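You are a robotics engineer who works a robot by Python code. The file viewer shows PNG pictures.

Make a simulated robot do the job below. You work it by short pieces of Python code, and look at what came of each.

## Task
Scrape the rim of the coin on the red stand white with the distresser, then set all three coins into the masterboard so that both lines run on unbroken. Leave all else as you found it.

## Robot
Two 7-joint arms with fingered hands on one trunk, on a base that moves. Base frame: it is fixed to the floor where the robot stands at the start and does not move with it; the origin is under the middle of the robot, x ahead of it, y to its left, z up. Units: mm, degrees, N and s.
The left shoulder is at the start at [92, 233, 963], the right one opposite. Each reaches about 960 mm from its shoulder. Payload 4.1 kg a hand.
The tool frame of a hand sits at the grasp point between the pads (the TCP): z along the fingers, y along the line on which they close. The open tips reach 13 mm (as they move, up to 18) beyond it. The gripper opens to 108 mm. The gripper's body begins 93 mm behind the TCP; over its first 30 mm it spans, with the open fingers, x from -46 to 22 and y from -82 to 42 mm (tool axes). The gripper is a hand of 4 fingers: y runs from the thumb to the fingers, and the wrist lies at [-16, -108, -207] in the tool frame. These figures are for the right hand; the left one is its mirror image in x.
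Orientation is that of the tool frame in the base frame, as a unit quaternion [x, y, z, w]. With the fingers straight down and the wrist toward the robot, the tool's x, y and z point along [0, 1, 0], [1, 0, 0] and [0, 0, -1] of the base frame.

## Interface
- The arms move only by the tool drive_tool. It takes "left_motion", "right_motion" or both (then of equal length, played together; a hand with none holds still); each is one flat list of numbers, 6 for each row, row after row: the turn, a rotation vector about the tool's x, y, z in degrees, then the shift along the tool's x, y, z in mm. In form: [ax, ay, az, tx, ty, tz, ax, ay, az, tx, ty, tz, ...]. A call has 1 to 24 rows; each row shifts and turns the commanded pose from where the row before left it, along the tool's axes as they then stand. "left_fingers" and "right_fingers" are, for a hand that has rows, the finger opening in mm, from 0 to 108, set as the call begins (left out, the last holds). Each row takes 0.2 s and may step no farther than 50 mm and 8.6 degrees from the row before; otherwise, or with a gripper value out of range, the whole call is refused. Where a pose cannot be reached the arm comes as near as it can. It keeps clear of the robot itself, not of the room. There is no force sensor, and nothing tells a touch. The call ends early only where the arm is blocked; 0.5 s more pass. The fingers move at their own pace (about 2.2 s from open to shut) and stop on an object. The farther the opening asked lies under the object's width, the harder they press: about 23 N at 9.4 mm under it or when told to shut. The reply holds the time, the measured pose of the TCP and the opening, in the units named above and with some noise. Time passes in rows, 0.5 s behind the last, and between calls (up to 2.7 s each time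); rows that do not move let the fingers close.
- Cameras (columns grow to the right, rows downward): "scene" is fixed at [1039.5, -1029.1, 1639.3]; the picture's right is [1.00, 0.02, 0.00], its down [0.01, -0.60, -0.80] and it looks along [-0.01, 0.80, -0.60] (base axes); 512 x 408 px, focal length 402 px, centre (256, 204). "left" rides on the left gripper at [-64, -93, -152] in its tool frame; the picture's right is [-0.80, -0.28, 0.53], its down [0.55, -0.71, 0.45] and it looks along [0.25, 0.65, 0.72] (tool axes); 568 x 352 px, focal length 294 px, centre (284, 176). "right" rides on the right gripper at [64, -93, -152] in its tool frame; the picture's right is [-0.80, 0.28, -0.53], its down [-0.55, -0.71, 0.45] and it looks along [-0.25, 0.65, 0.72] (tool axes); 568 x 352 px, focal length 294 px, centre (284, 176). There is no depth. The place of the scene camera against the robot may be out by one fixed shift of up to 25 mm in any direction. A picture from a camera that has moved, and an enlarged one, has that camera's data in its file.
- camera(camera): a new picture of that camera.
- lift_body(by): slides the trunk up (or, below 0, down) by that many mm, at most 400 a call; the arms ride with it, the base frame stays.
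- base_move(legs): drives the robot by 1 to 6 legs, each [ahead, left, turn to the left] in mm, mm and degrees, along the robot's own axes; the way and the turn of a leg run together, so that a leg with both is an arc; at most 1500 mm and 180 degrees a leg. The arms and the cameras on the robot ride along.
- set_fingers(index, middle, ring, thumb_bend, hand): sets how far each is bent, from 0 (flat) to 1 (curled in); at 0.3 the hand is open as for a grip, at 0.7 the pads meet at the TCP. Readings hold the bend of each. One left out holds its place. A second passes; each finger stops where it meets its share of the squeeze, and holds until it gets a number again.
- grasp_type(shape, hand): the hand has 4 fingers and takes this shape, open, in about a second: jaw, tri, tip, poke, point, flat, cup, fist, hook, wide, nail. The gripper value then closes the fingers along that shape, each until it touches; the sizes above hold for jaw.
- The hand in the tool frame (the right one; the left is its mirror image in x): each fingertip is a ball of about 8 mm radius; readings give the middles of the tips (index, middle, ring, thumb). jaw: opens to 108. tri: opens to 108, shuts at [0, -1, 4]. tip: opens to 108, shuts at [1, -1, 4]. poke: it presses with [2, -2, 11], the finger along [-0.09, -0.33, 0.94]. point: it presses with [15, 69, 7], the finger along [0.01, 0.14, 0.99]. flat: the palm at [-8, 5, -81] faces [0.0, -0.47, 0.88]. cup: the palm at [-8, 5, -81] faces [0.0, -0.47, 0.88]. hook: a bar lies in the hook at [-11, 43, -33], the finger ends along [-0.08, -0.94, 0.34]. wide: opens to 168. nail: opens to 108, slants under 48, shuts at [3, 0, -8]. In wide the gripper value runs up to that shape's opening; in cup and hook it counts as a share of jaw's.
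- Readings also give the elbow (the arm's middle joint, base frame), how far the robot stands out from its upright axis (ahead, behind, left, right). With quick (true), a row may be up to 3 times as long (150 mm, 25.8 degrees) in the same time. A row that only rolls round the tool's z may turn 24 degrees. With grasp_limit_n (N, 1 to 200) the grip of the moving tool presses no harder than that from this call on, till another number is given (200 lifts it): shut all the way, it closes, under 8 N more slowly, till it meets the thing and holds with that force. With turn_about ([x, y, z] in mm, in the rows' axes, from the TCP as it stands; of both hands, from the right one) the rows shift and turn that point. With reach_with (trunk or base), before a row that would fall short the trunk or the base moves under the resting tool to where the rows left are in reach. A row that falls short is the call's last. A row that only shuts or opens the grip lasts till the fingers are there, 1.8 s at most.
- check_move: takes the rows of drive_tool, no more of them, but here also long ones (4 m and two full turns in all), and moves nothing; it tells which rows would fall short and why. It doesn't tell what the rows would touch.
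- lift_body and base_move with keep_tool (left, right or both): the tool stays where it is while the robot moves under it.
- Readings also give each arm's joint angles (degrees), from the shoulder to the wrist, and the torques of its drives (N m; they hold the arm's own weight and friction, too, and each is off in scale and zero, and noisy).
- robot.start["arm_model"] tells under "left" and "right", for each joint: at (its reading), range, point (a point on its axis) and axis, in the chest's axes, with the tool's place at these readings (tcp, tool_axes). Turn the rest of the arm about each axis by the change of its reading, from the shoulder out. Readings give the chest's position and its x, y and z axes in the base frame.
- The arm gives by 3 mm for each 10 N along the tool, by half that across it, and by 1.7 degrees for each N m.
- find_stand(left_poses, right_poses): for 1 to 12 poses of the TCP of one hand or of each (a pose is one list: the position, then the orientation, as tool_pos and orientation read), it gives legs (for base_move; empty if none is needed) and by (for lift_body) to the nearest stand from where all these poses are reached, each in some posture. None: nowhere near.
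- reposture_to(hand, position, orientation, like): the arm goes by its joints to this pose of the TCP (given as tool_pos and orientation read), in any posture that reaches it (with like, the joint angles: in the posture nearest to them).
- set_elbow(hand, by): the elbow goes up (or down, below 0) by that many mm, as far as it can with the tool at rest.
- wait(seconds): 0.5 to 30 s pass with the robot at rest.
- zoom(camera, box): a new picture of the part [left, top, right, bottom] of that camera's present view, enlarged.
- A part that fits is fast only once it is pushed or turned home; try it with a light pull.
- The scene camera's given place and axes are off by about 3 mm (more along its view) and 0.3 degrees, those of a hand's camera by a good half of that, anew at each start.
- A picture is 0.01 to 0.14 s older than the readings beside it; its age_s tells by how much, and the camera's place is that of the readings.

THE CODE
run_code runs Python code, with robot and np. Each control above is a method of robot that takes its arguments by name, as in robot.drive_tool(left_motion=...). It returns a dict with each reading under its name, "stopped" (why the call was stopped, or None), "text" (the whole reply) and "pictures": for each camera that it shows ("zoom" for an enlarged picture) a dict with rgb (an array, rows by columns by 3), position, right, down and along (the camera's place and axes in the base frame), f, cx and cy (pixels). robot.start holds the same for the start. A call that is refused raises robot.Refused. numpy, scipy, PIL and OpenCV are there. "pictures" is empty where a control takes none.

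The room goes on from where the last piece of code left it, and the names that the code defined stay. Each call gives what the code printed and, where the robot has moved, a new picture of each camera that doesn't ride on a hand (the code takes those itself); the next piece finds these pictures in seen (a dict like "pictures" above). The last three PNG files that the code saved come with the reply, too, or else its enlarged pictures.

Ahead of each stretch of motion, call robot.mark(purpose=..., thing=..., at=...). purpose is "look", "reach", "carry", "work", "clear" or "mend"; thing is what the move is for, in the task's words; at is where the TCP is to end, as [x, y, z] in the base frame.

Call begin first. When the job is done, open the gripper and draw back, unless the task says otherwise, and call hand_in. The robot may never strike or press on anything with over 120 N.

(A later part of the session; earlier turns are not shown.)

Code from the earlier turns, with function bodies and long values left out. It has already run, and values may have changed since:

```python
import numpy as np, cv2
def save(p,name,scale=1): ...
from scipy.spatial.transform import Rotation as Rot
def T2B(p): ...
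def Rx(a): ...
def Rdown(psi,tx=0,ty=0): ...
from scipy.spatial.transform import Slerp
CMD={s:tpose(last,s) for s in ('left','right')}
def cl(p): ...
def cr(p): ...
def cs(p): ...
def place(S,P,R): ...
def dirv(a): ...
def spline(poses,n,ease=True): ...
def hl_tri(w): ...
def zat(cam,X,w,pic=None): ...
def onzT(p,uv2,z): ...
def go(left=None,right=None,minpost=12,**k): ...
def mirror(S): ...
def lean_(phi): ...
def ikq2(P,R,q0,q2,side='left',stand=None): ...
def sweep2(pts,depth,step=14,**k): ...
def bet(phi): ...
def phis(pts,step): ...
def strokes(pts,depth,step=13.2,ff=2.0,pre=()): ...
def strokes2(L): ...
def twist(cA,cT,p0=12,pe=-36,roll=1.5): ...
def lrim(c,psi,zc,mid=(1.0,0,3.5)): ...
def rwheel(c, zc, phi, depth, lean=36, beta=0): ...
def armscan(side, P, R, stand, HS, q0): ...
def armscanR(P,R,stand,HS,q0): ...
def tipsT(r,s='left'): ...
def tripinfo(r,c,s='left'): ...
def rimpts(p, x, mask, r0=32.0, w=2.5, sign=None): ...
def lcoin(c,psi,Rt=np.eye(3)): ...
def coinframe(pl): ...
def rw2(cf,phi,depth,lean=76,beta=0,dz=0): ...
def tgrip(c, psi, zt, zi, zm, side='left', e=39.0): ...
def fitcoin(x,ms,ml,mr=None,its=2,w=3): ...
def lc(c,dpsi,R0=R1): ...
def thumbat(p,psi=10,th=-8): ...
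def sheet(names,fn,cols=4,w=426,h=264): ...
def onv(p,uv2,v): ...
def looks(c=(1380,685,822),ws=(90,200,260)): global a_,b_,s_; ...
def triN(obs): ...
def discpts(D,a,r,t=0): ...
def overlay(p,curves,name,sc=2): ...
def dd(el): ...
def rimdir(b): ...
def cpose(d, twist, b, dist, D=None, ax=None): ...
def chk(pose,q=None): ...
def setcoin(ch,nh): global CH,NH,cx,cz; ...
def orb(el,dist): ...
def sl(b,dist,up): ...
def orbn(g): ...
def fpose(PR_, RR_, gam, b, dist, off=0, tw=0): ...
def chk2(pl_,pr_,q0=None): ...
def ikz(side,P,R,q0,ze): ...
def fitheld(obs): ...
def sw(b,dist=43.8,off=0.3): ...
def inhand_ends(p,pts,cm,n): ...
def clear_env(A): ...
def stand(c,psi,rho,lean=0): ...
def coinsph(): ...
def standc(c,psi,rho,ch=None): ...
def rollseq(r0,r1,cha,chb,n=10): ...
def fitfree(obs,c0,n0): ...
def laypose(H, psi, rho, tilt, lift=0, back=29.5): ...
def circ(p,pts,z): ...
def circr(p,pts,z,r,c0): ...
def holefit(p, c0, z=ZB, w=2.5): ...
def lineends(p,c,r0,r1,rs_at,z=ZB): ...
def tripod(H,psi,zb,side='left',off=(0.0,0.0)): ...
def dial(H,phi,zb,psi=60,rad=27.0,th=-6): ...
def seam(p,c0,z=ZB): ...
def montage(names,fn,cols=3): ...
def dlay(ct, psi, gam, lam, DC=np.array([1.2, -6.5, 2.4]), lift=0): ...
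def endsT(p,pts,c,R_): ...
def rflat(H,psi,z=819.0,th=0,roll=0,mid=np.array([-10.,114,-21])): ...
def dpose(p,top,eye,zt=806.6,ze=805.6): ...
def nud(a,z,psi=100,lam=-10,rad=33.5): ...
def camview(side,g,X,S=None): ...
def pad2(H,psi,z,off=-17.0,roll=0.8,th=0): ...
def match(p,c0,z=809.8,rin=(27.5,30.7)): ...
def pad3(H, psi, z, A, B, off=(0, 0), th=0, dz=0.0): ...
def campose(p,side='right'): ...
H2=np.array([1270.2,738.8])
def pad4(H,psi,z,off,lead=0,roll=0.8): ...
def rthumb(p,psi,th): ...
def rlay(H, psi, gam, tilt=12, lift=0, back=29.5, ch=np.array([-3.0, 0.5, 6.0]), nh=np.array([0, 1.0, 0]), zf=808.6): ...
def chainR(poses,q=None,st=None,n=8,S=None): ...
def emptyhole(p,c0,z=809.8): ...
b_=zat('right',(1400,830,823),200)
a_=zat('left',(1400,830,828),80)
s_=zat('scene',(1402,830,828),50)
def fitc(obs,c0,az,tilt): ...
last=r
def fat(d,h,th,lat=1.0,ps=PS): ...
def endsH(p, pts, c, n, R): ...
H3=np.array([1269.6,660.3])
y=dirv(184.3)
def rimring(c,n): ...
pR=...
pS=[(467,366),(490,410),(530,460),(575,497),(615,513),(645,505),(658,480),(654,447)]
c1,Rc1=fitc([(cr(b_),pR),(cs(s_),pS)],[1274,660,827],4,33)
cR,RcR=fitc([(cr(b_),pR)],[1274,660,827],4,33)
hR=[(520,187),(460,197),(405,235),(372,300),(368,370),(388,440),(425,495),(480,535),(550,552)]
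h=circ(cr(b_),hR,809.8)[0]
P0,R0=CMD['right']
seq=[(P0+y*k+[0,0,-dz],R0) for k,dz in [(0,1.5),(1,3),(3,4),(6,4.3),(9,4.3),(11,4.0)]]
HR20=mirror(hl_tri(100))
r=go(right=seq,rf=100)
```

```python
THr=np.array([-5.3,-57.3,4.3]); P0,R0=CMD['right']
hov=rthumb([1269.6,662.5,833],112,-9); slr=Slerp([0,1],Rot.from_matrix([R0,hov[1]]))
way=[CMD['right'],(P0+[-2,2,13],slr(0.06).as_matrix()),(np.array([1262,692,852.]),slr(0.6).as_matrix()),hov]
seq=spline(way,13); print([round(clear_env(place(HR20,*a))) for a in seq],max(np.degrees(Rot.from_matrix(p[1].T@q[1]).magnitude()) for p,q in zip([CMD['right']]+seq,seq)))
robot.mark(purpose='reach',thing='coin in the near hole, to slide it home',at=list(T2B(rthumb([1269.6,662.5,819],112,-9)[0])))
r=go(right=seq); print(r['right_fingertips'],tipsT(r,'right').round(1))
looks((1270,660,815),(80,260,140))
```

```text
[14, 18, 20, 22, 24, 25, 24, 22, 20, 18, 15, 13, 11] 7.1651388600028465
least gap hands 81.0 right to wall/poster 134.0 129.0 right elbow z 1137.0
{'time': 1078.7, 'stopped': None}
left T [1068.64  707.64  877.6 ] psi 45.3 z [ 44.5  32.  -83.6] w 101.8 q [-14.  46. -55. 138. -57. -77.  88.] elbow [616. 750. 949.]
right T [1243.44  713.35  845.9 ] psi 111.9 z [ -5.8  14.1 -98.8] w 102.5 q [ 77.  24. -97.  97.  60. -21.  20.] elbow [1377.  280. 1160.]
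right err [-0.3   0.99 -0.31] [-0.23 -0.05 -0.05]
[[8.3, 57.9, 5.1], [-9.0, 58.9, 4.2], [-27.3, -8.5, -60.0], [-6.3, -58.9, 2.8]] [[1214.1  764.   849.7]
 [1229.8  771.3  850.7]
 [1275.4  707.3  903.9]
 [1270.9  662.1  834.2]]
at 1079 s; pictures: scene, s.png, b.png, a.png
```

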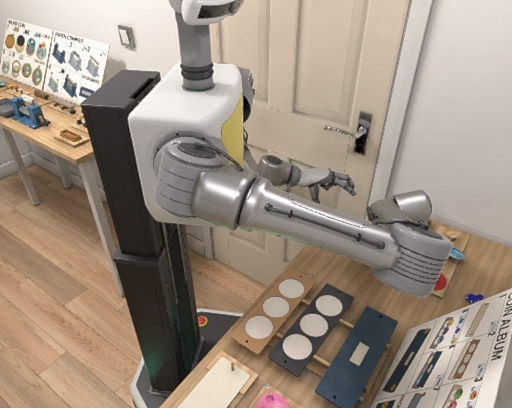

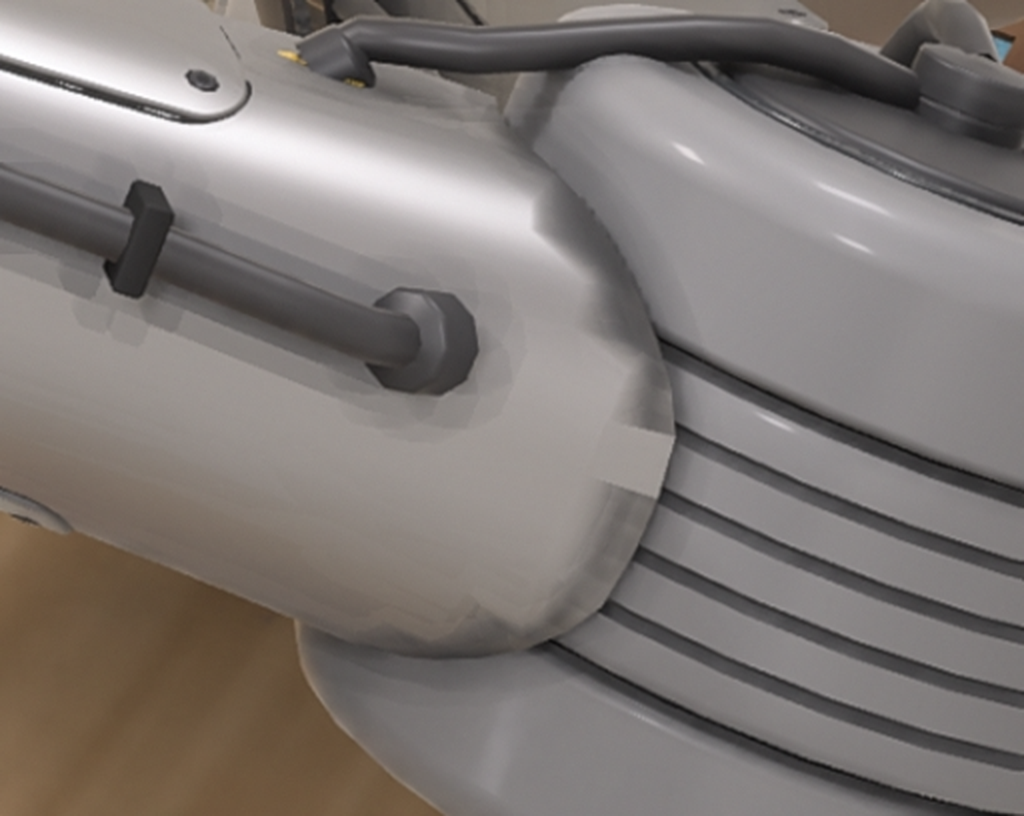

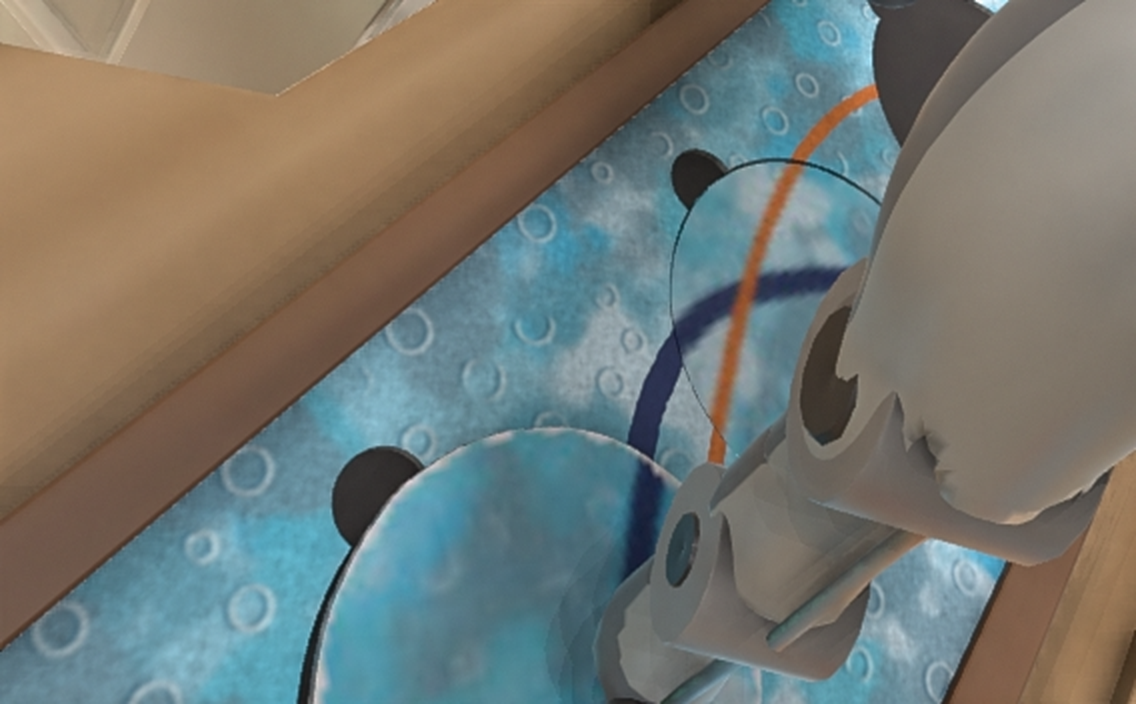

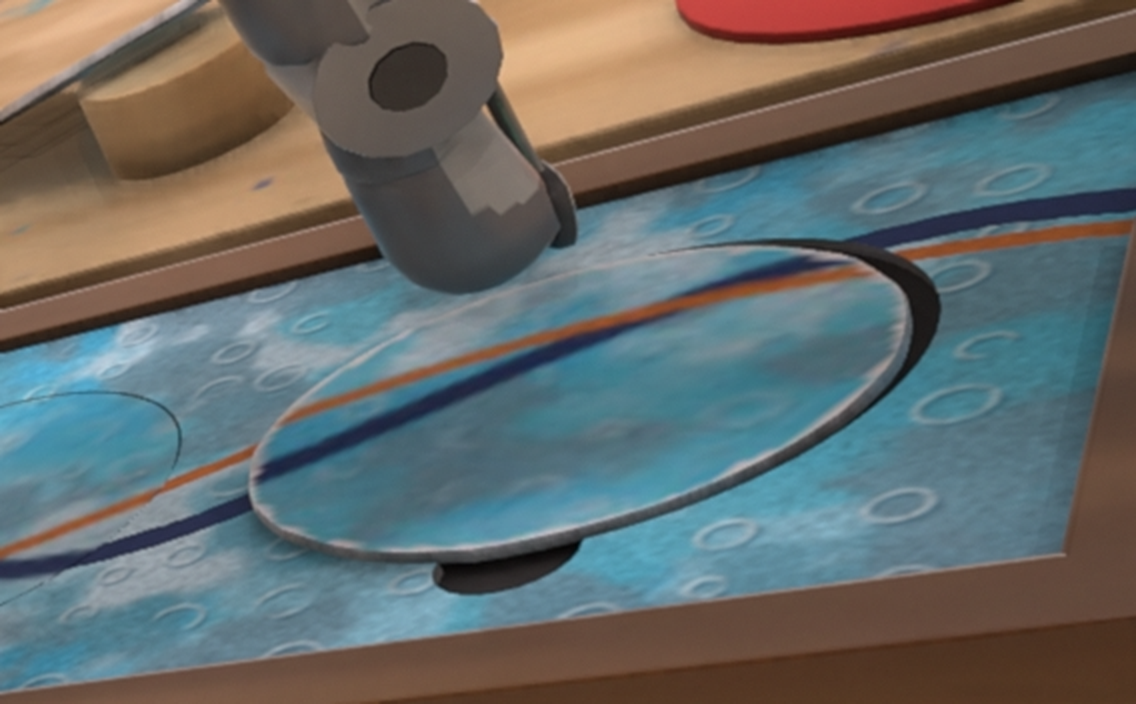

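```python
pL=[(252,490),(262,450),(300,405),(380,347),(480,300),(600,266),(720,248),(810,251),(875,271),(907,312),(895,362),(840,412),(750,465),(640,511),(520,542),(410,553),(320,541),(270,518)]
hL=[(700,246),(780,239),(860,244),(915,264),(940,305),(925,352),(880,402),(800,456),(700,503),(600,537)]
print(circr(cl(a_),hL,809.8,32.0,[1270,661]),circ(cl(a_),pL,810.8),circ(cl(a_),pL,811.5))
c1,Rc1=fitc([(cl(a_),pL)],[1270,663,811],280,2)
print(endsT(cl(a_),[(878,271),(284,420),(838,258),(254,474)],c1,Rc1))
pR=[(316,700),(325,625),(350,555),(395,490),(450,452),(500,432),(555,427),(610,438),(660,464)]
hR=[(297,700),(308,640),(330,585),(352,548)]
print(circr(cr(b_),pR,811.3,31.8,[1270,662]),circr(cr(b_),hR+[(424,466)],809.8,32.3,[1269,660]),match(cr(b_),H2)[0])
```

```text
(array([1269.8,  660.5]), np.float64(0.4)) (array([1269.3,  662.7,   31.5]), np.float64(1.2)) (array([1268. ,  662.2,   31.3]), np.float64(1.2))
centre [1275.59  664.8   807.5 ] normal [ 0.01 -0.03  1.  ] tilt 1.9 res 0.4 low [1282.78  633.64  806.44] high [1268.4   695.96  808.56]
falls toward 283.0
[(300.4, 32.1), (79.2, 31.8), (312.4, 31.7), (102.9, 31.9)]
hole [1269.4  738.7   32.3] 62 coin {'orange': [135.8, 262.4], 'blue': [235.6]} board {'orange': [136.8, 264.2], 'blue': [237.3]}
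(array([1267.9,  662.7]), np.float64(0.4)) (array([1268.3,  661.1]), np.float64(0.4)) [1269.37  738.71   32.26]
at 1079 s; pictures: none, as the robot has not moved
```

```python
P,R=campose(b_); g=CMD['right']; print('settled',(P-g[0]).round(1)); tq0=np.array(last['right_joint torques'])
THr=g[1].T@(P+R@np.array([-5.0,-58.0,4.5])-g[0]); st=np.array([1269.3,659.5]); dd_=dirv(279)[:2]
seq=[rthumb(np.r_[st,z],112,-9) for z in (826,821,818.6,817.7)]+[rthumb(np.r_[st+dd_*d,z],112,-9) for d,z in ((1.5,817.7),(3.5,817.6),(5.5,817.3),(7,817.0),(7,817.0))]
robot.mark(purpose='work',thing='slide the coin home in the near hole',at=list(T2B(seq[-1][0])))
r=go(right=seq); print(r['right_fingertips'],tipsT(r,'right').round(1),np.array(r['right_joint torques'])-tq0)
looks((1270,660,812),(80,260,140))
match(cl(a_),H3);
```

```text
settled [-0.4  0.6  0. ]
least gap hands 86.0 right to wall/poster 137.0 133.0 right elbow z 1147.0
{'time': 1080.8, 'stopped': None}
left T [1068.64  707.64  877.6 ] psi 45.3 z [ 44.5  32.  -83.6] w 101.8 q [-14.  46. -55. 138. -57. -77.  88.] elbow [616. 750. 949.]
right T [1245.2   704.97  829.9 ] psi 111.9 z [ -5.7  13.5 -98.9] w 99.2 q [ 75.  24. -98.  97.  58. -21.  19.] elbow [1377.  271. 1147.]
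right err [ 0.44  2.41 -0.24] [-0.59 -0.11 -0.04]
[[8.3, 57.9, 5.1], [-9.0, 58.9, 4.2], [-27.3, -8.5, -60.0], [-7.3, -57.1, 2.3]] [[1215.8  755.7  833.3]
 [1231.5  763.   834.3]
 [1277.1  699.3  888. ]
 [1272.9  655.6  819.3]] [-1.77 -0.52 -1.52 -0.2   0.06 -0.36  0.01]
hole [1270.   661.    31.9] 107 coin {'orange': [81.2, 299.9], 'blue': [108.6, 308.3]} board {'orange': [82.5, 303.9], 'blue': [107.1, 315.4]}
at 1081 s; pictures: scene, s.png, b.png, a.png
```

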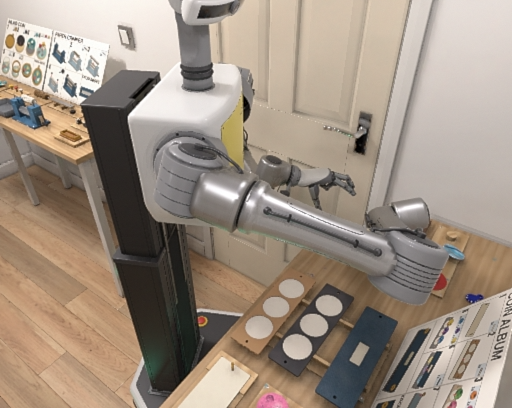

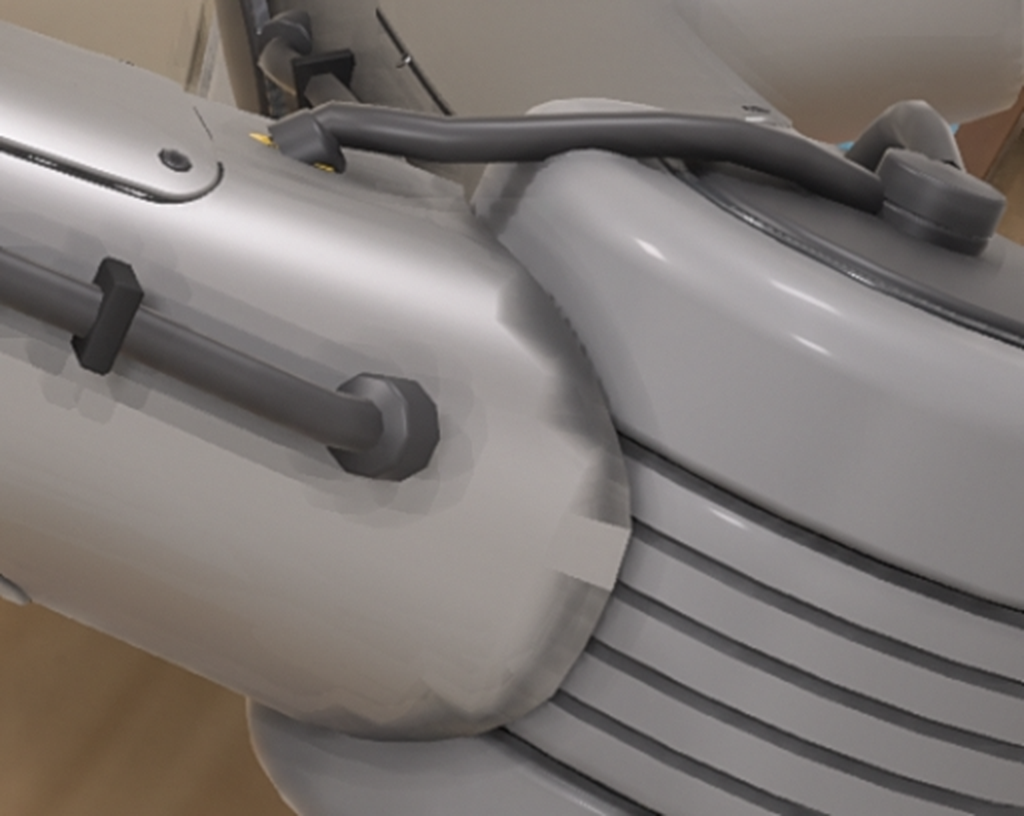

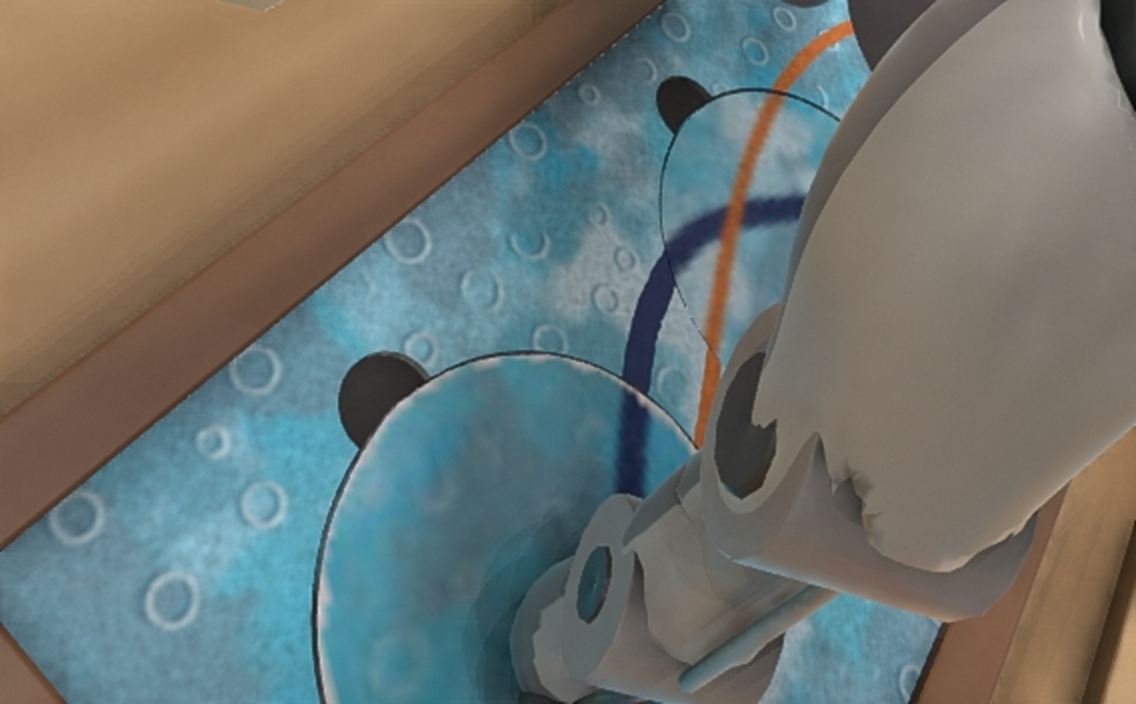

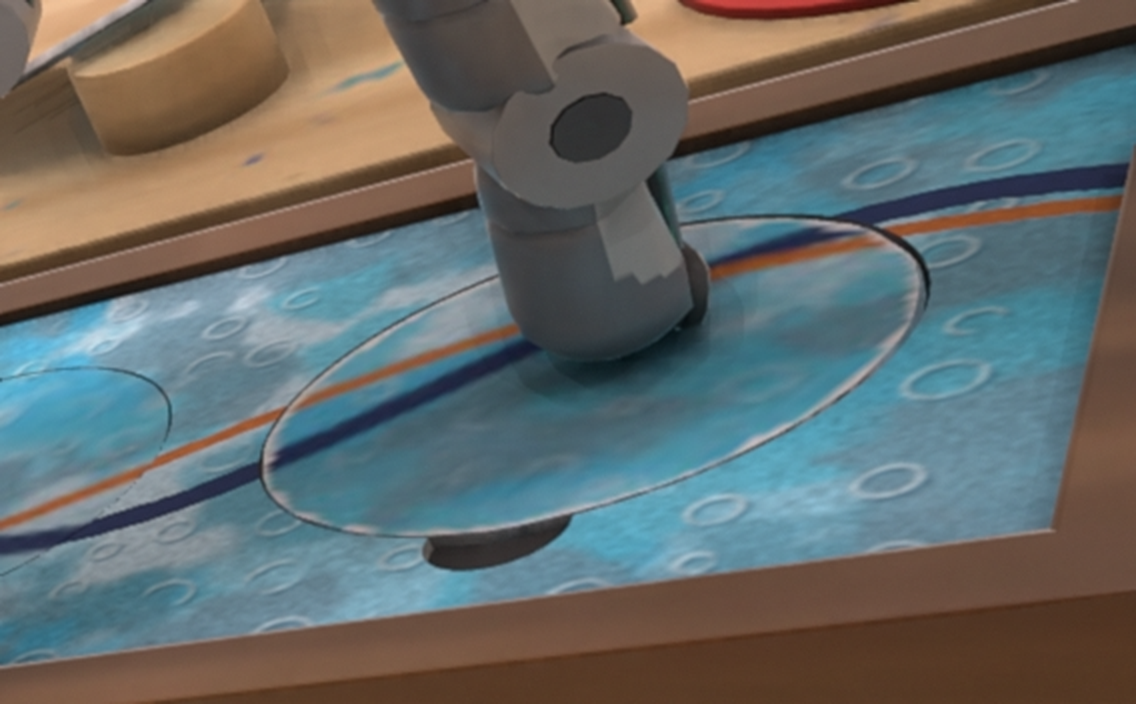

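```python
P0,R0=CMD['right']; via=(np.array([1305,672,878.]),Rdown(95)@Rx(-4))
seq=[(P0+[0,0,3],R0)]+spline([(P0+[0,0,3],R0),(P0+[2,-1,20],R0),via],7)
robot.mark(purpose='clear',thing='coin in the near hole',at=list(T2B(via[0])))
r=go(right=seq)
looks((1270,660,812),(80,240,140))
match(cl(a_),H3); match(cr(b_),H3,rin=(27,30));
```

```text
least gap hands 87.0 right to wall/poster 144.0 131.0 right elbow z 1149.0
{'time': 1082.9, 'stopped': None}
left T [1068.69  707.55  877.7 ] psi 45.3 z [ 44.5  32.  -83.6] w 101.8 q [-14.  46. -55. 138. -57. -77.  88.] elbow [615. 752. 954.]
right T [1307.52  673.79  878.3 ] psi 95.1 z [ -0.4   6.4 -99.8] w 99.3 q [ 73.  32. -90. 104.  50. -37.  36.] elbow [1394.  226. 1158.]
right err [2.52 1.79 0.3 ] [-0.29 -0.12  0.06]
hole [1269.6  660.8   31.9] 114 coin {'orange': [81.2, 301.0], 'blue': [108.2, 308.7]} board {'orange': [82.7, 303.6], 'blue': [107.0, 315.2]}
hole [1269.4  661.7   32.1] 120 coin {'orange': [81.0, 300.4], 'blue': [106.3, 311.6]} board {'orange': [82.4, 303.5], 'blue': [106.9, 315.0]}
at 1083 s; pictures: scene, s.png, b.png, a.png
```

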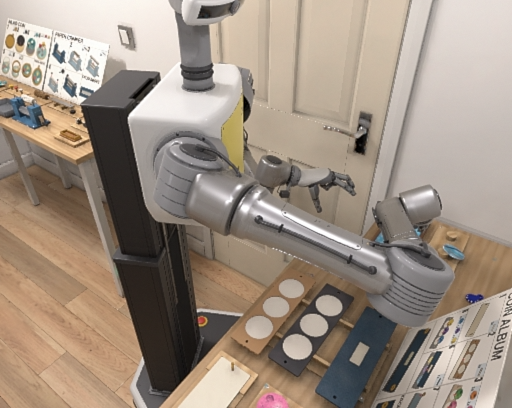

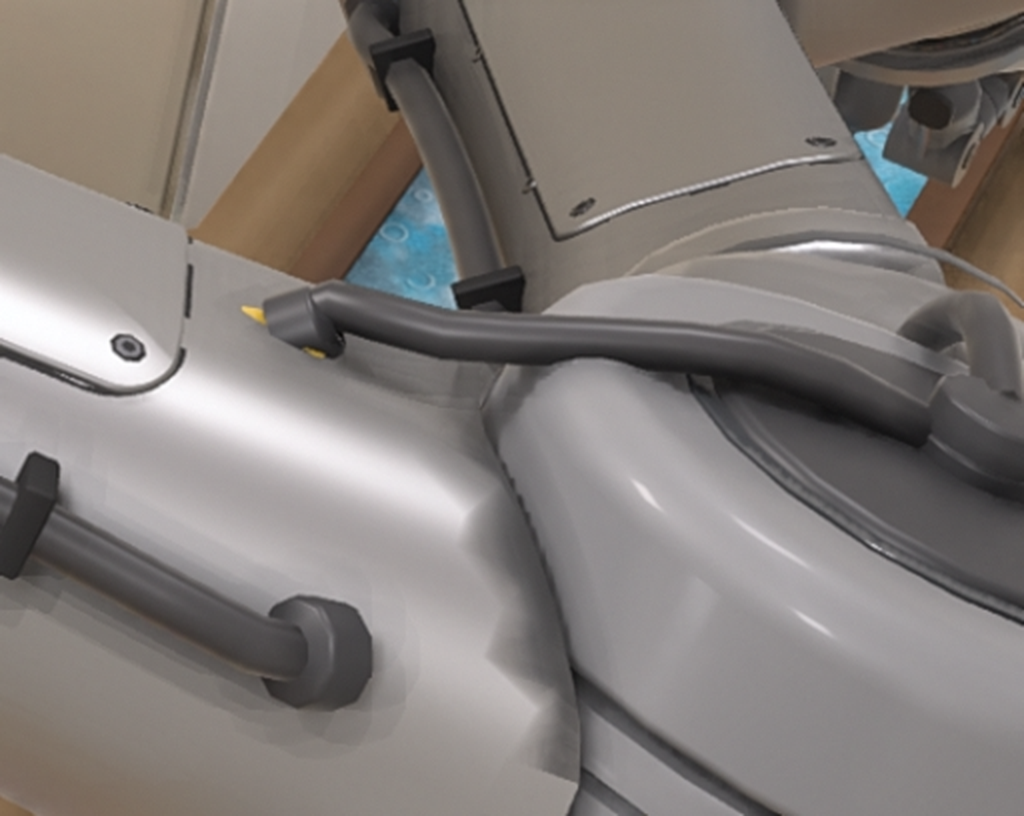

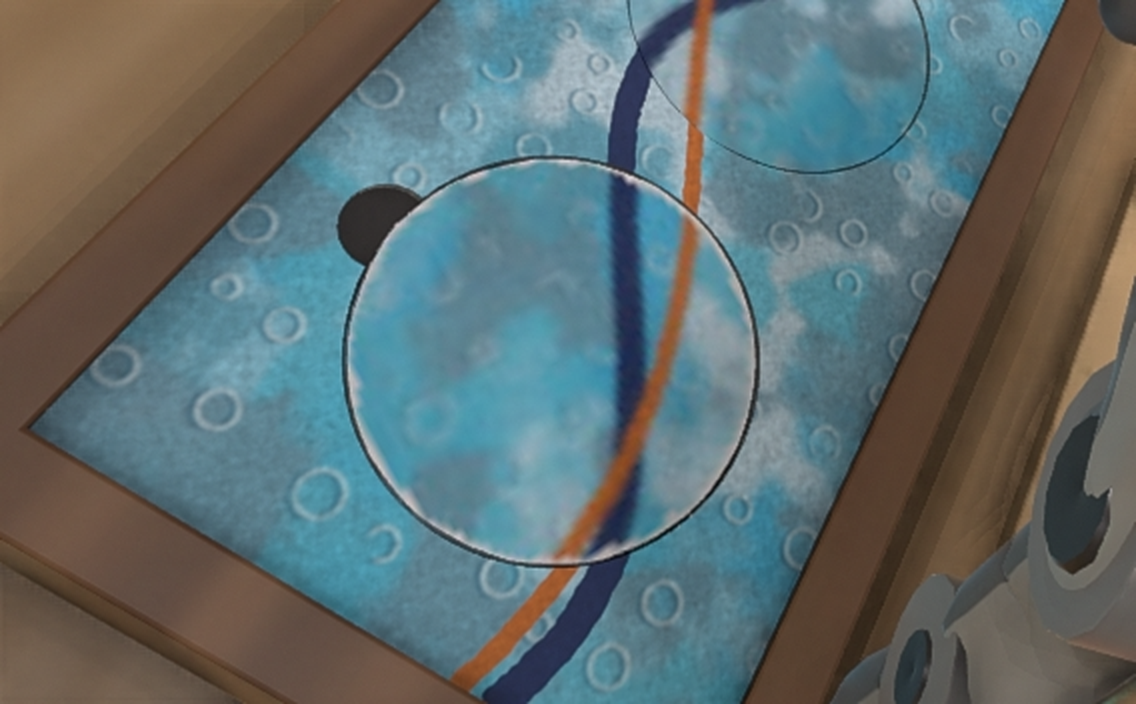

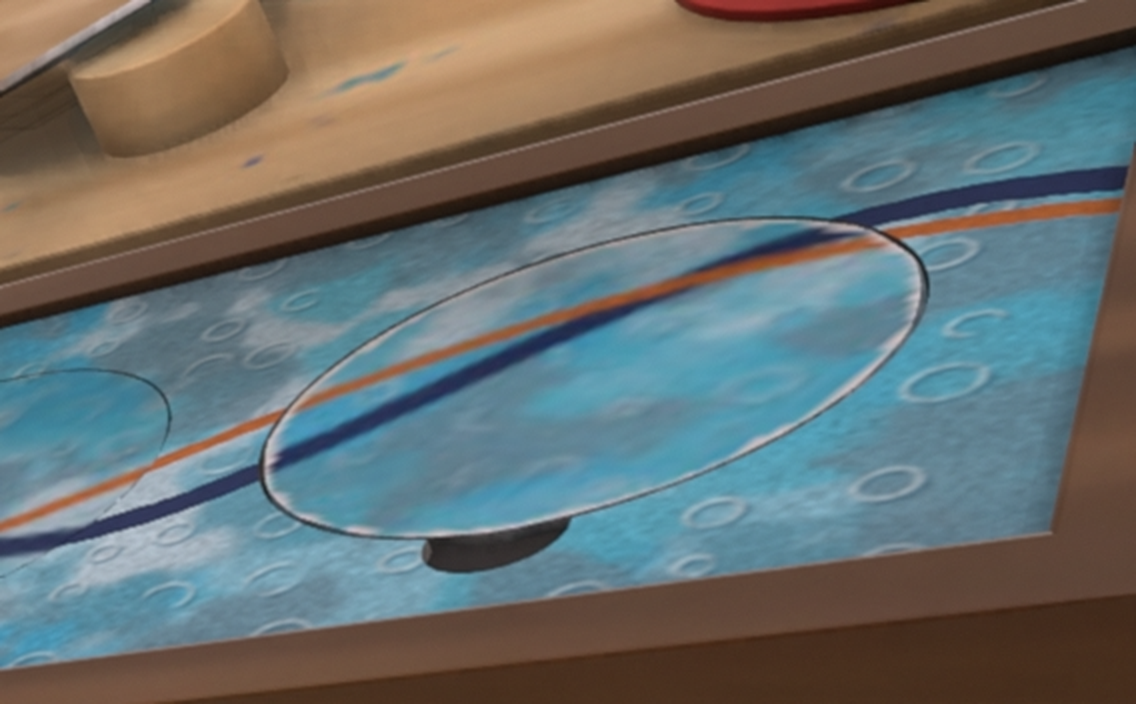

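```python
V1=zat('right',(1415,750,820),120)
THr=np.array([-5.0,-58.0,4.5]); hov=rthumb([1405,738,853],95,-9)
seq=spline([CMD['right'],(np.array([1355,740,877.]),hov[1]),hov],8); print([round(clear_env(place(HR20,*a))) for a in seq])
robot.mark(purpose='mend',thing='coin leaning on the middle brown stand',at=list(T2B(rthumb([1408,748,830],95,-9)[0])))
r=go(right=seq); print(r['right_fingertips'],tipsT(r,'right').round(1))
looks((1415,750,822),(56,220,80)); save(V1,'c.png',2)
```

```text
[47, 46, 46, 49, 48, 29, 15, 10]
least gap hands 167.0 right to wall/poster 51.0 115.0 right elbow z 1158.0
{'time': 1084.9, 'stopped': None}
left T [1068.77  707.61  877.7 ] psi 45.3 z [ 44.5  32.  -83.6] w 101.8 q [-14.  46. -55. 139. -56. -78.  88.] elbow [614. 750. 951.]
right T [1396.22  794.2   867.1 ] psi 95.0 z [ -1.2  15.1 -98.9] w 99.3 q [ 81.  15. -92.  67.  89. -23.  -0.] elbow [1351.  339. 1176.]
right err [1.13 0.27 0.58] [-0.31 -0.11 -0.03]
[[8.3, 57.9, 5.1], [-9.0, 58.9, 4.2], [-27.3, -8.5, -60.0], [-6.9, -57.5, 2.3]] [[1382.9  851.3  870.8]
 [1400.1  853.6  871.9]
 [1424.8  779.2  925.2]
 [1408.   738.5  856.2]]
at 1085 s; pictures: scene, b.png, a.png, c.png
```

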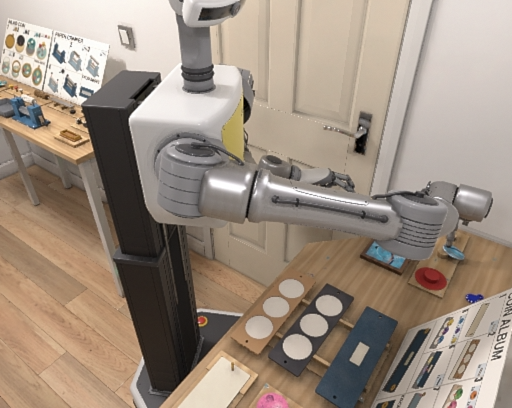

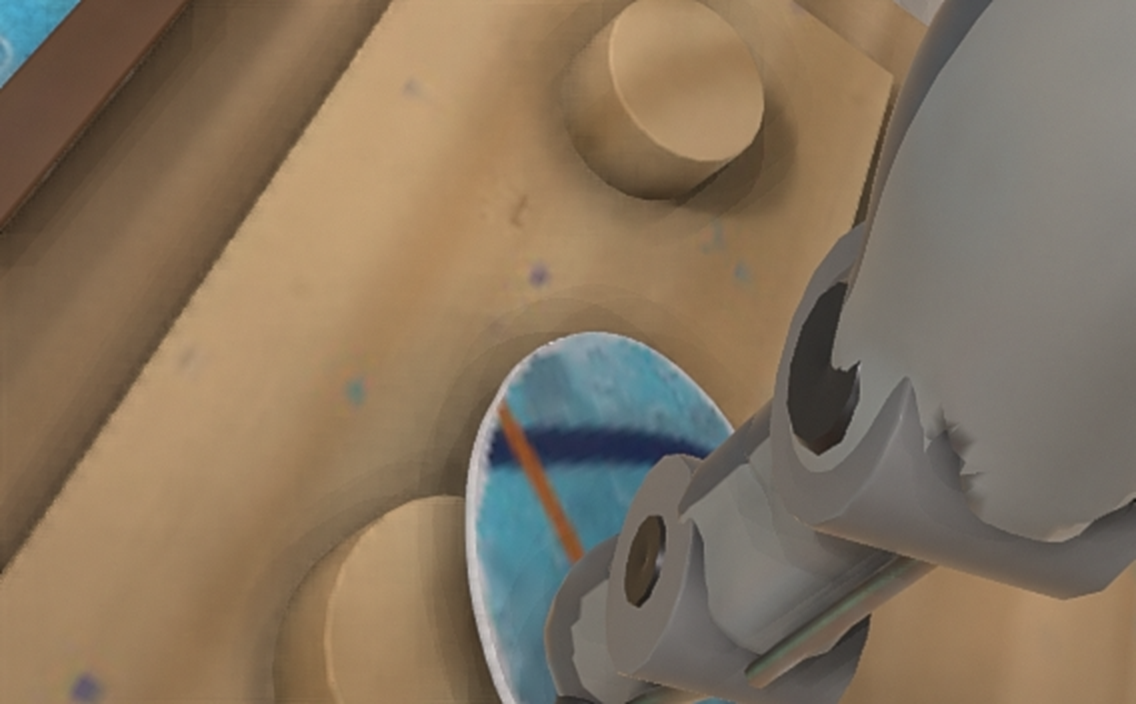

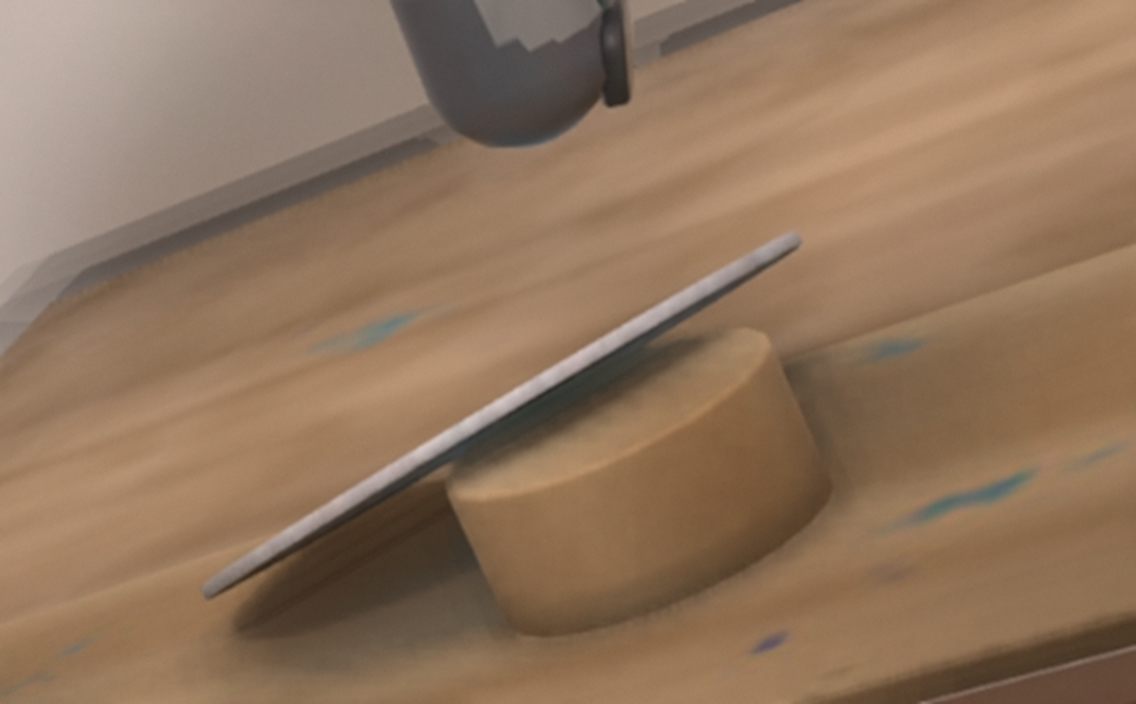

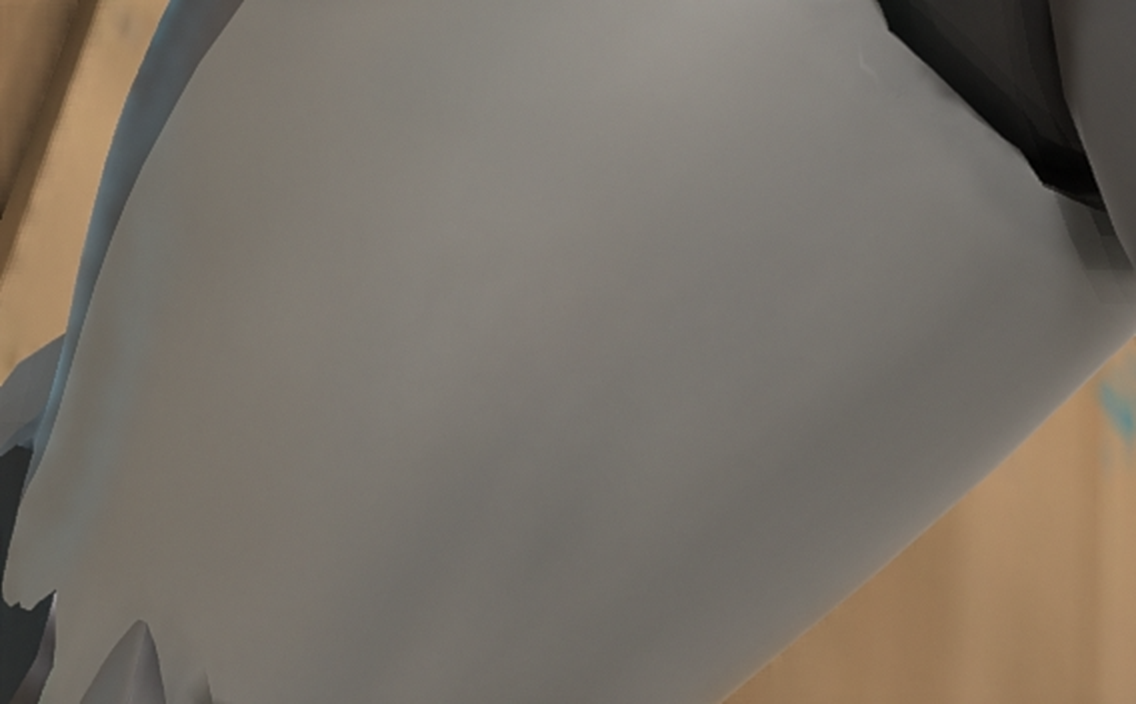

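```python
save(s_,'s.png',2)
post2R=[(464,496),(425,498),(385,514),(350,545),(330,590),(326,640),(335,695)]
post1R=[(611,30),(611,75),(635,122),(675,153),(715,160),(750,142),(764,100),(750,52),(715,12)]
post2L=[(448,484),(480,498),(540,489),(620,460),(700,410),(755,365),(768,342),(745,328),(690,332)]
for z in (819.5,820.5,821.5): print(z,circ(cr(b_),post2R,z),circ(cr(b_),post1R,z),circ(cl(a_),post2L,z))
pR=[(515,700),(490,630),(476,560),(477,490),(495,415),(525,362),(565,338),(600,333),(645,345),(690,378),(730,425)]
pL=[(204,587),(300,519),(400,458),(500,399),(600,340),(700,281),(793,230)]
c2,Rc2=fitc([(cr(b_),pR),(cl(a_),pL)],[1425,760,820],46,20)
P,R=campose(b_); print('thumb',(P+R@THr).round(1),triN([(cl(a_),(512,55)),(cr(b_),(640,635))]))
```

```text
819.5 (array([1400.4,  744.5,   14.5]), np.float64(0.2)) (array([1401.4,  835.2,   15. ]), np.float64(0.2)) (array([1404.6,  745.4,   15.2]), np.float64(1.1))
820.5 (array([1400.1,  744.2,   14.4]), np.float64(0.2)) (array([1401.1,  834.3,   14.9]), np.float64(0.2)) (array([1401.6,  744. ,   15.1]), np.float64(1.1))
821.5 (array([1399.8,  743.8,   14.3]), np.float64(0.2)) (array([1400.8,  833.4,   14.8]), np.float64(0.2)) (array([1398.6,  742.7,   15. ]), np.float64(1.0))
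centre [1425.3   764.79  816.45] normal [0.23 0.23 0.95] tilt 18.9 res 0.27 low [1446.71  786.21  806.1 ] high [1403.9   743.38  826.8 ]
falls toward 44.9
thumb [1405.9  738.8  853.3] (array([1408.08,  740.44,  855.27]), [np.float64(0.5), np.float64(0.5)])
at 1085 s; pictures: s.png
```

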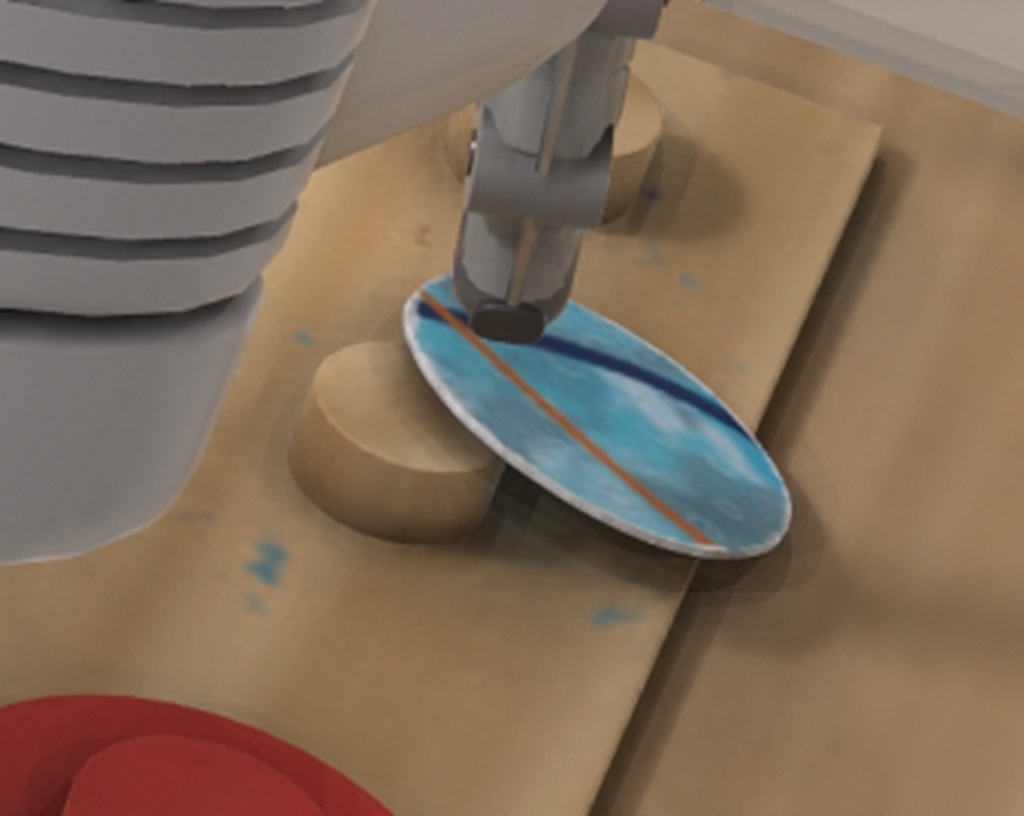

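```python
PO2=np.array([1400.3,744.3]); d2=dirv(40)[:2]; g=CMD['right']; THr=g[1].T@(P+R@np.array([-5.2,-57.2,4.4])-g[0]); print(THr)
st=PO2+8.8*d2; tq0=np.array(last['right_joint torques'])
seq=spline([CMD['right'],rthumb(np.r_[st,843],95,-9),rthumb(np.r_[st,836],95,-9)],4)+[rthumb(np.r_[st,z],95,-9) for z in (833,831,829.7)]
r=go(right=seq,quiet=True); print(tipsT(r,'right').round(1)[3],np.array(r['right_joint torques'])-tq0)
looks((1415,750,822),(56,220,80)); P,R=campose(b_); print('thumb',(P+R@np.array([-5.2,-57.2,4.4])).round(1))
```

```text
[ -6.14 -56.47   4.24]
least gap hands 217.0 right to wall/poster 41.0 124.0 right elbow z 1152.0
right err [1.16 2.63 1.08] [-0.52 -0.19 -0.03]
[1409.1  751.2  833.1] [-0.23 -0.8  -1.35  0.68  0.29 -0.17  0.1 ]
thumb [1406.8  750.2  830.7]
at 1086 s; pictures: scene, s.png, b.png, a.png
```

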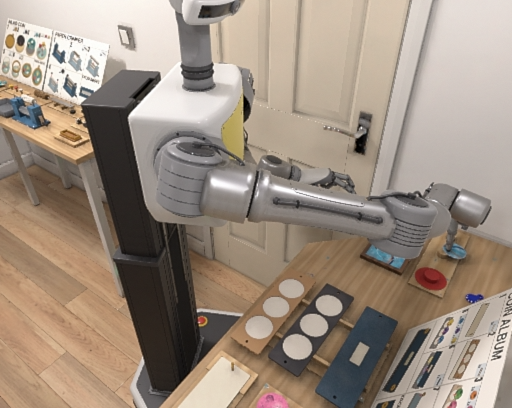

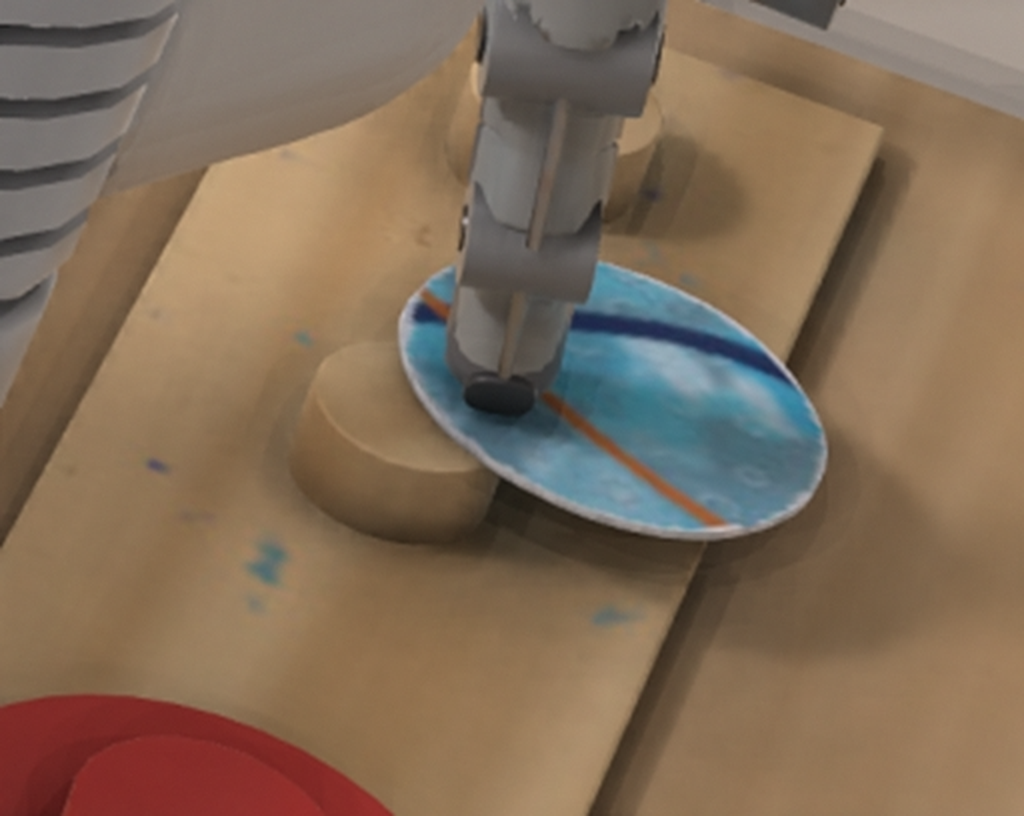

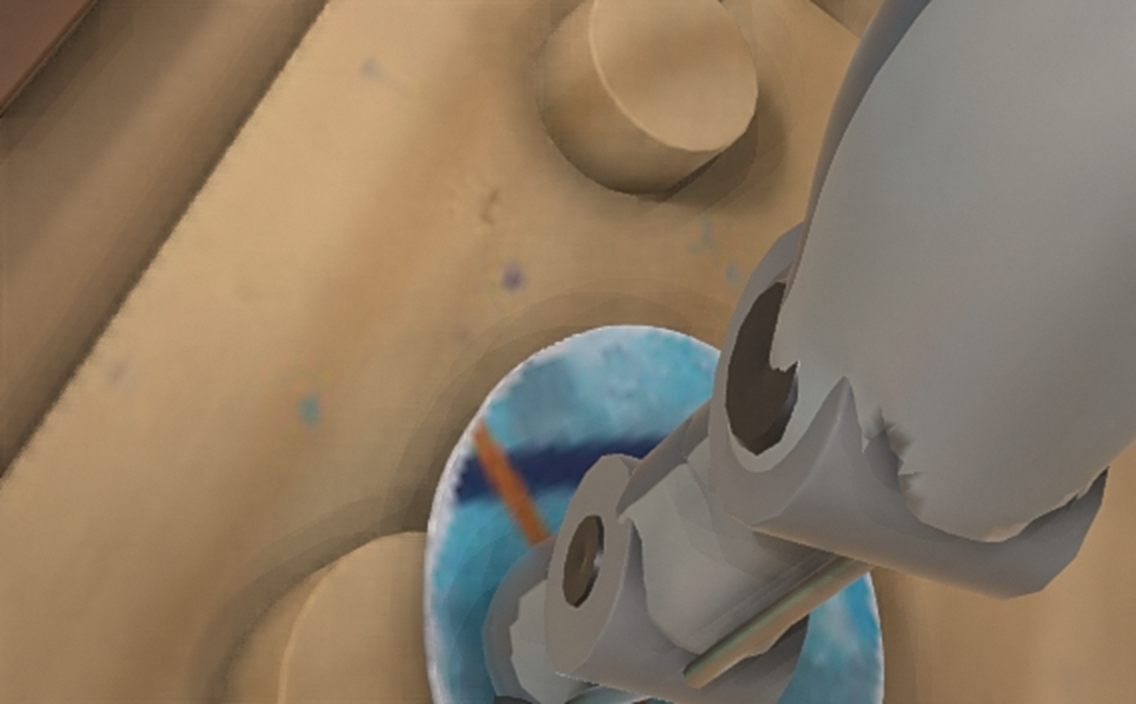

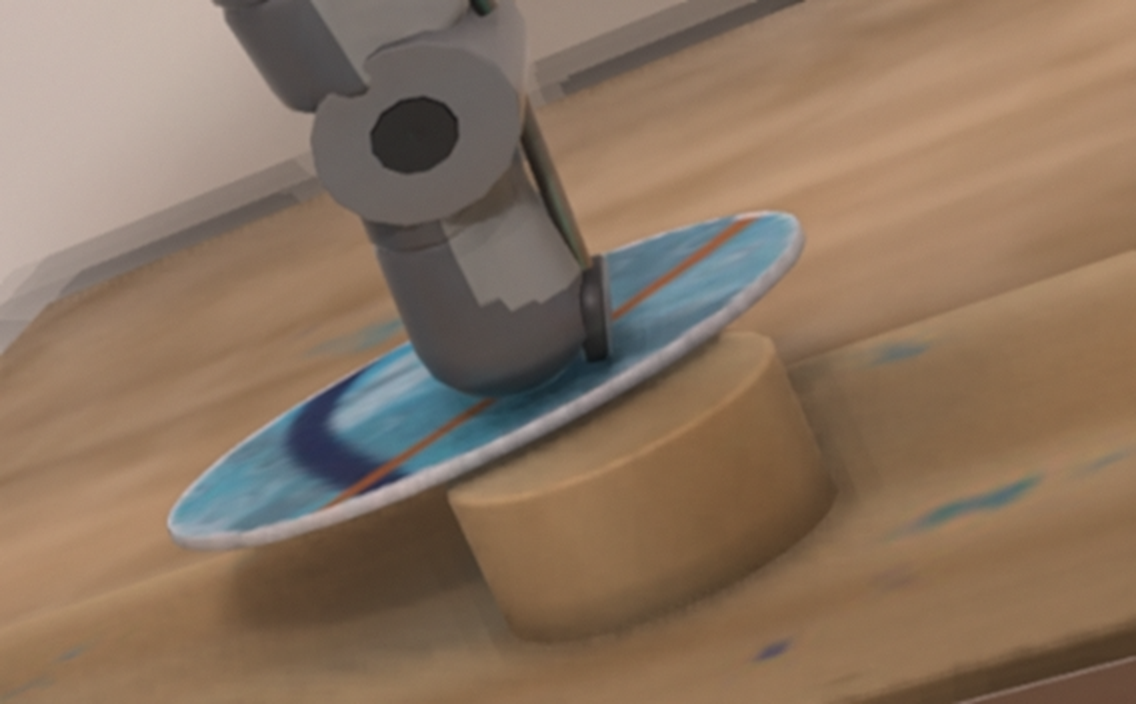

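```python
seq=[rthumb(np.r_[st,828.4],95,-9)]*2+[rthumb(np.r_[st-d2*d+np.array([0,-1.0])*min(d/6,1),828.4],95,-9) for d in (2.5,7,12.5,18,22,23.5)]
r=go(right=seq,quiet=True); print(tipsT(r,'right').round(1)[3],np.array(r['right_joint torques'])-tq0)
looks((1405,745,822),(56,220,80)); P,R=campose(b_); X=P+R@np.array([-5.2,-57.2,4.4]); print('thumb',X.round(1),np.linalg.norm(X[:2]-PO2))
```

```text
least gap hands 204.0 right to wall/poster 41.0 120.0 right elbow z 1152.0
right err [ 1.65  3.42 -1.22] [-0.45 -0.42  0.2 ]
[1391.8  736.   829.5] [-1.24 -0.37 -1.03  0.74  0.26 -0.18  0.02]
thumb [1389.5  736.3  826.9] 13.489768726503728
at 1088 s; pictures: scene, s.png, b.png, a.png
```

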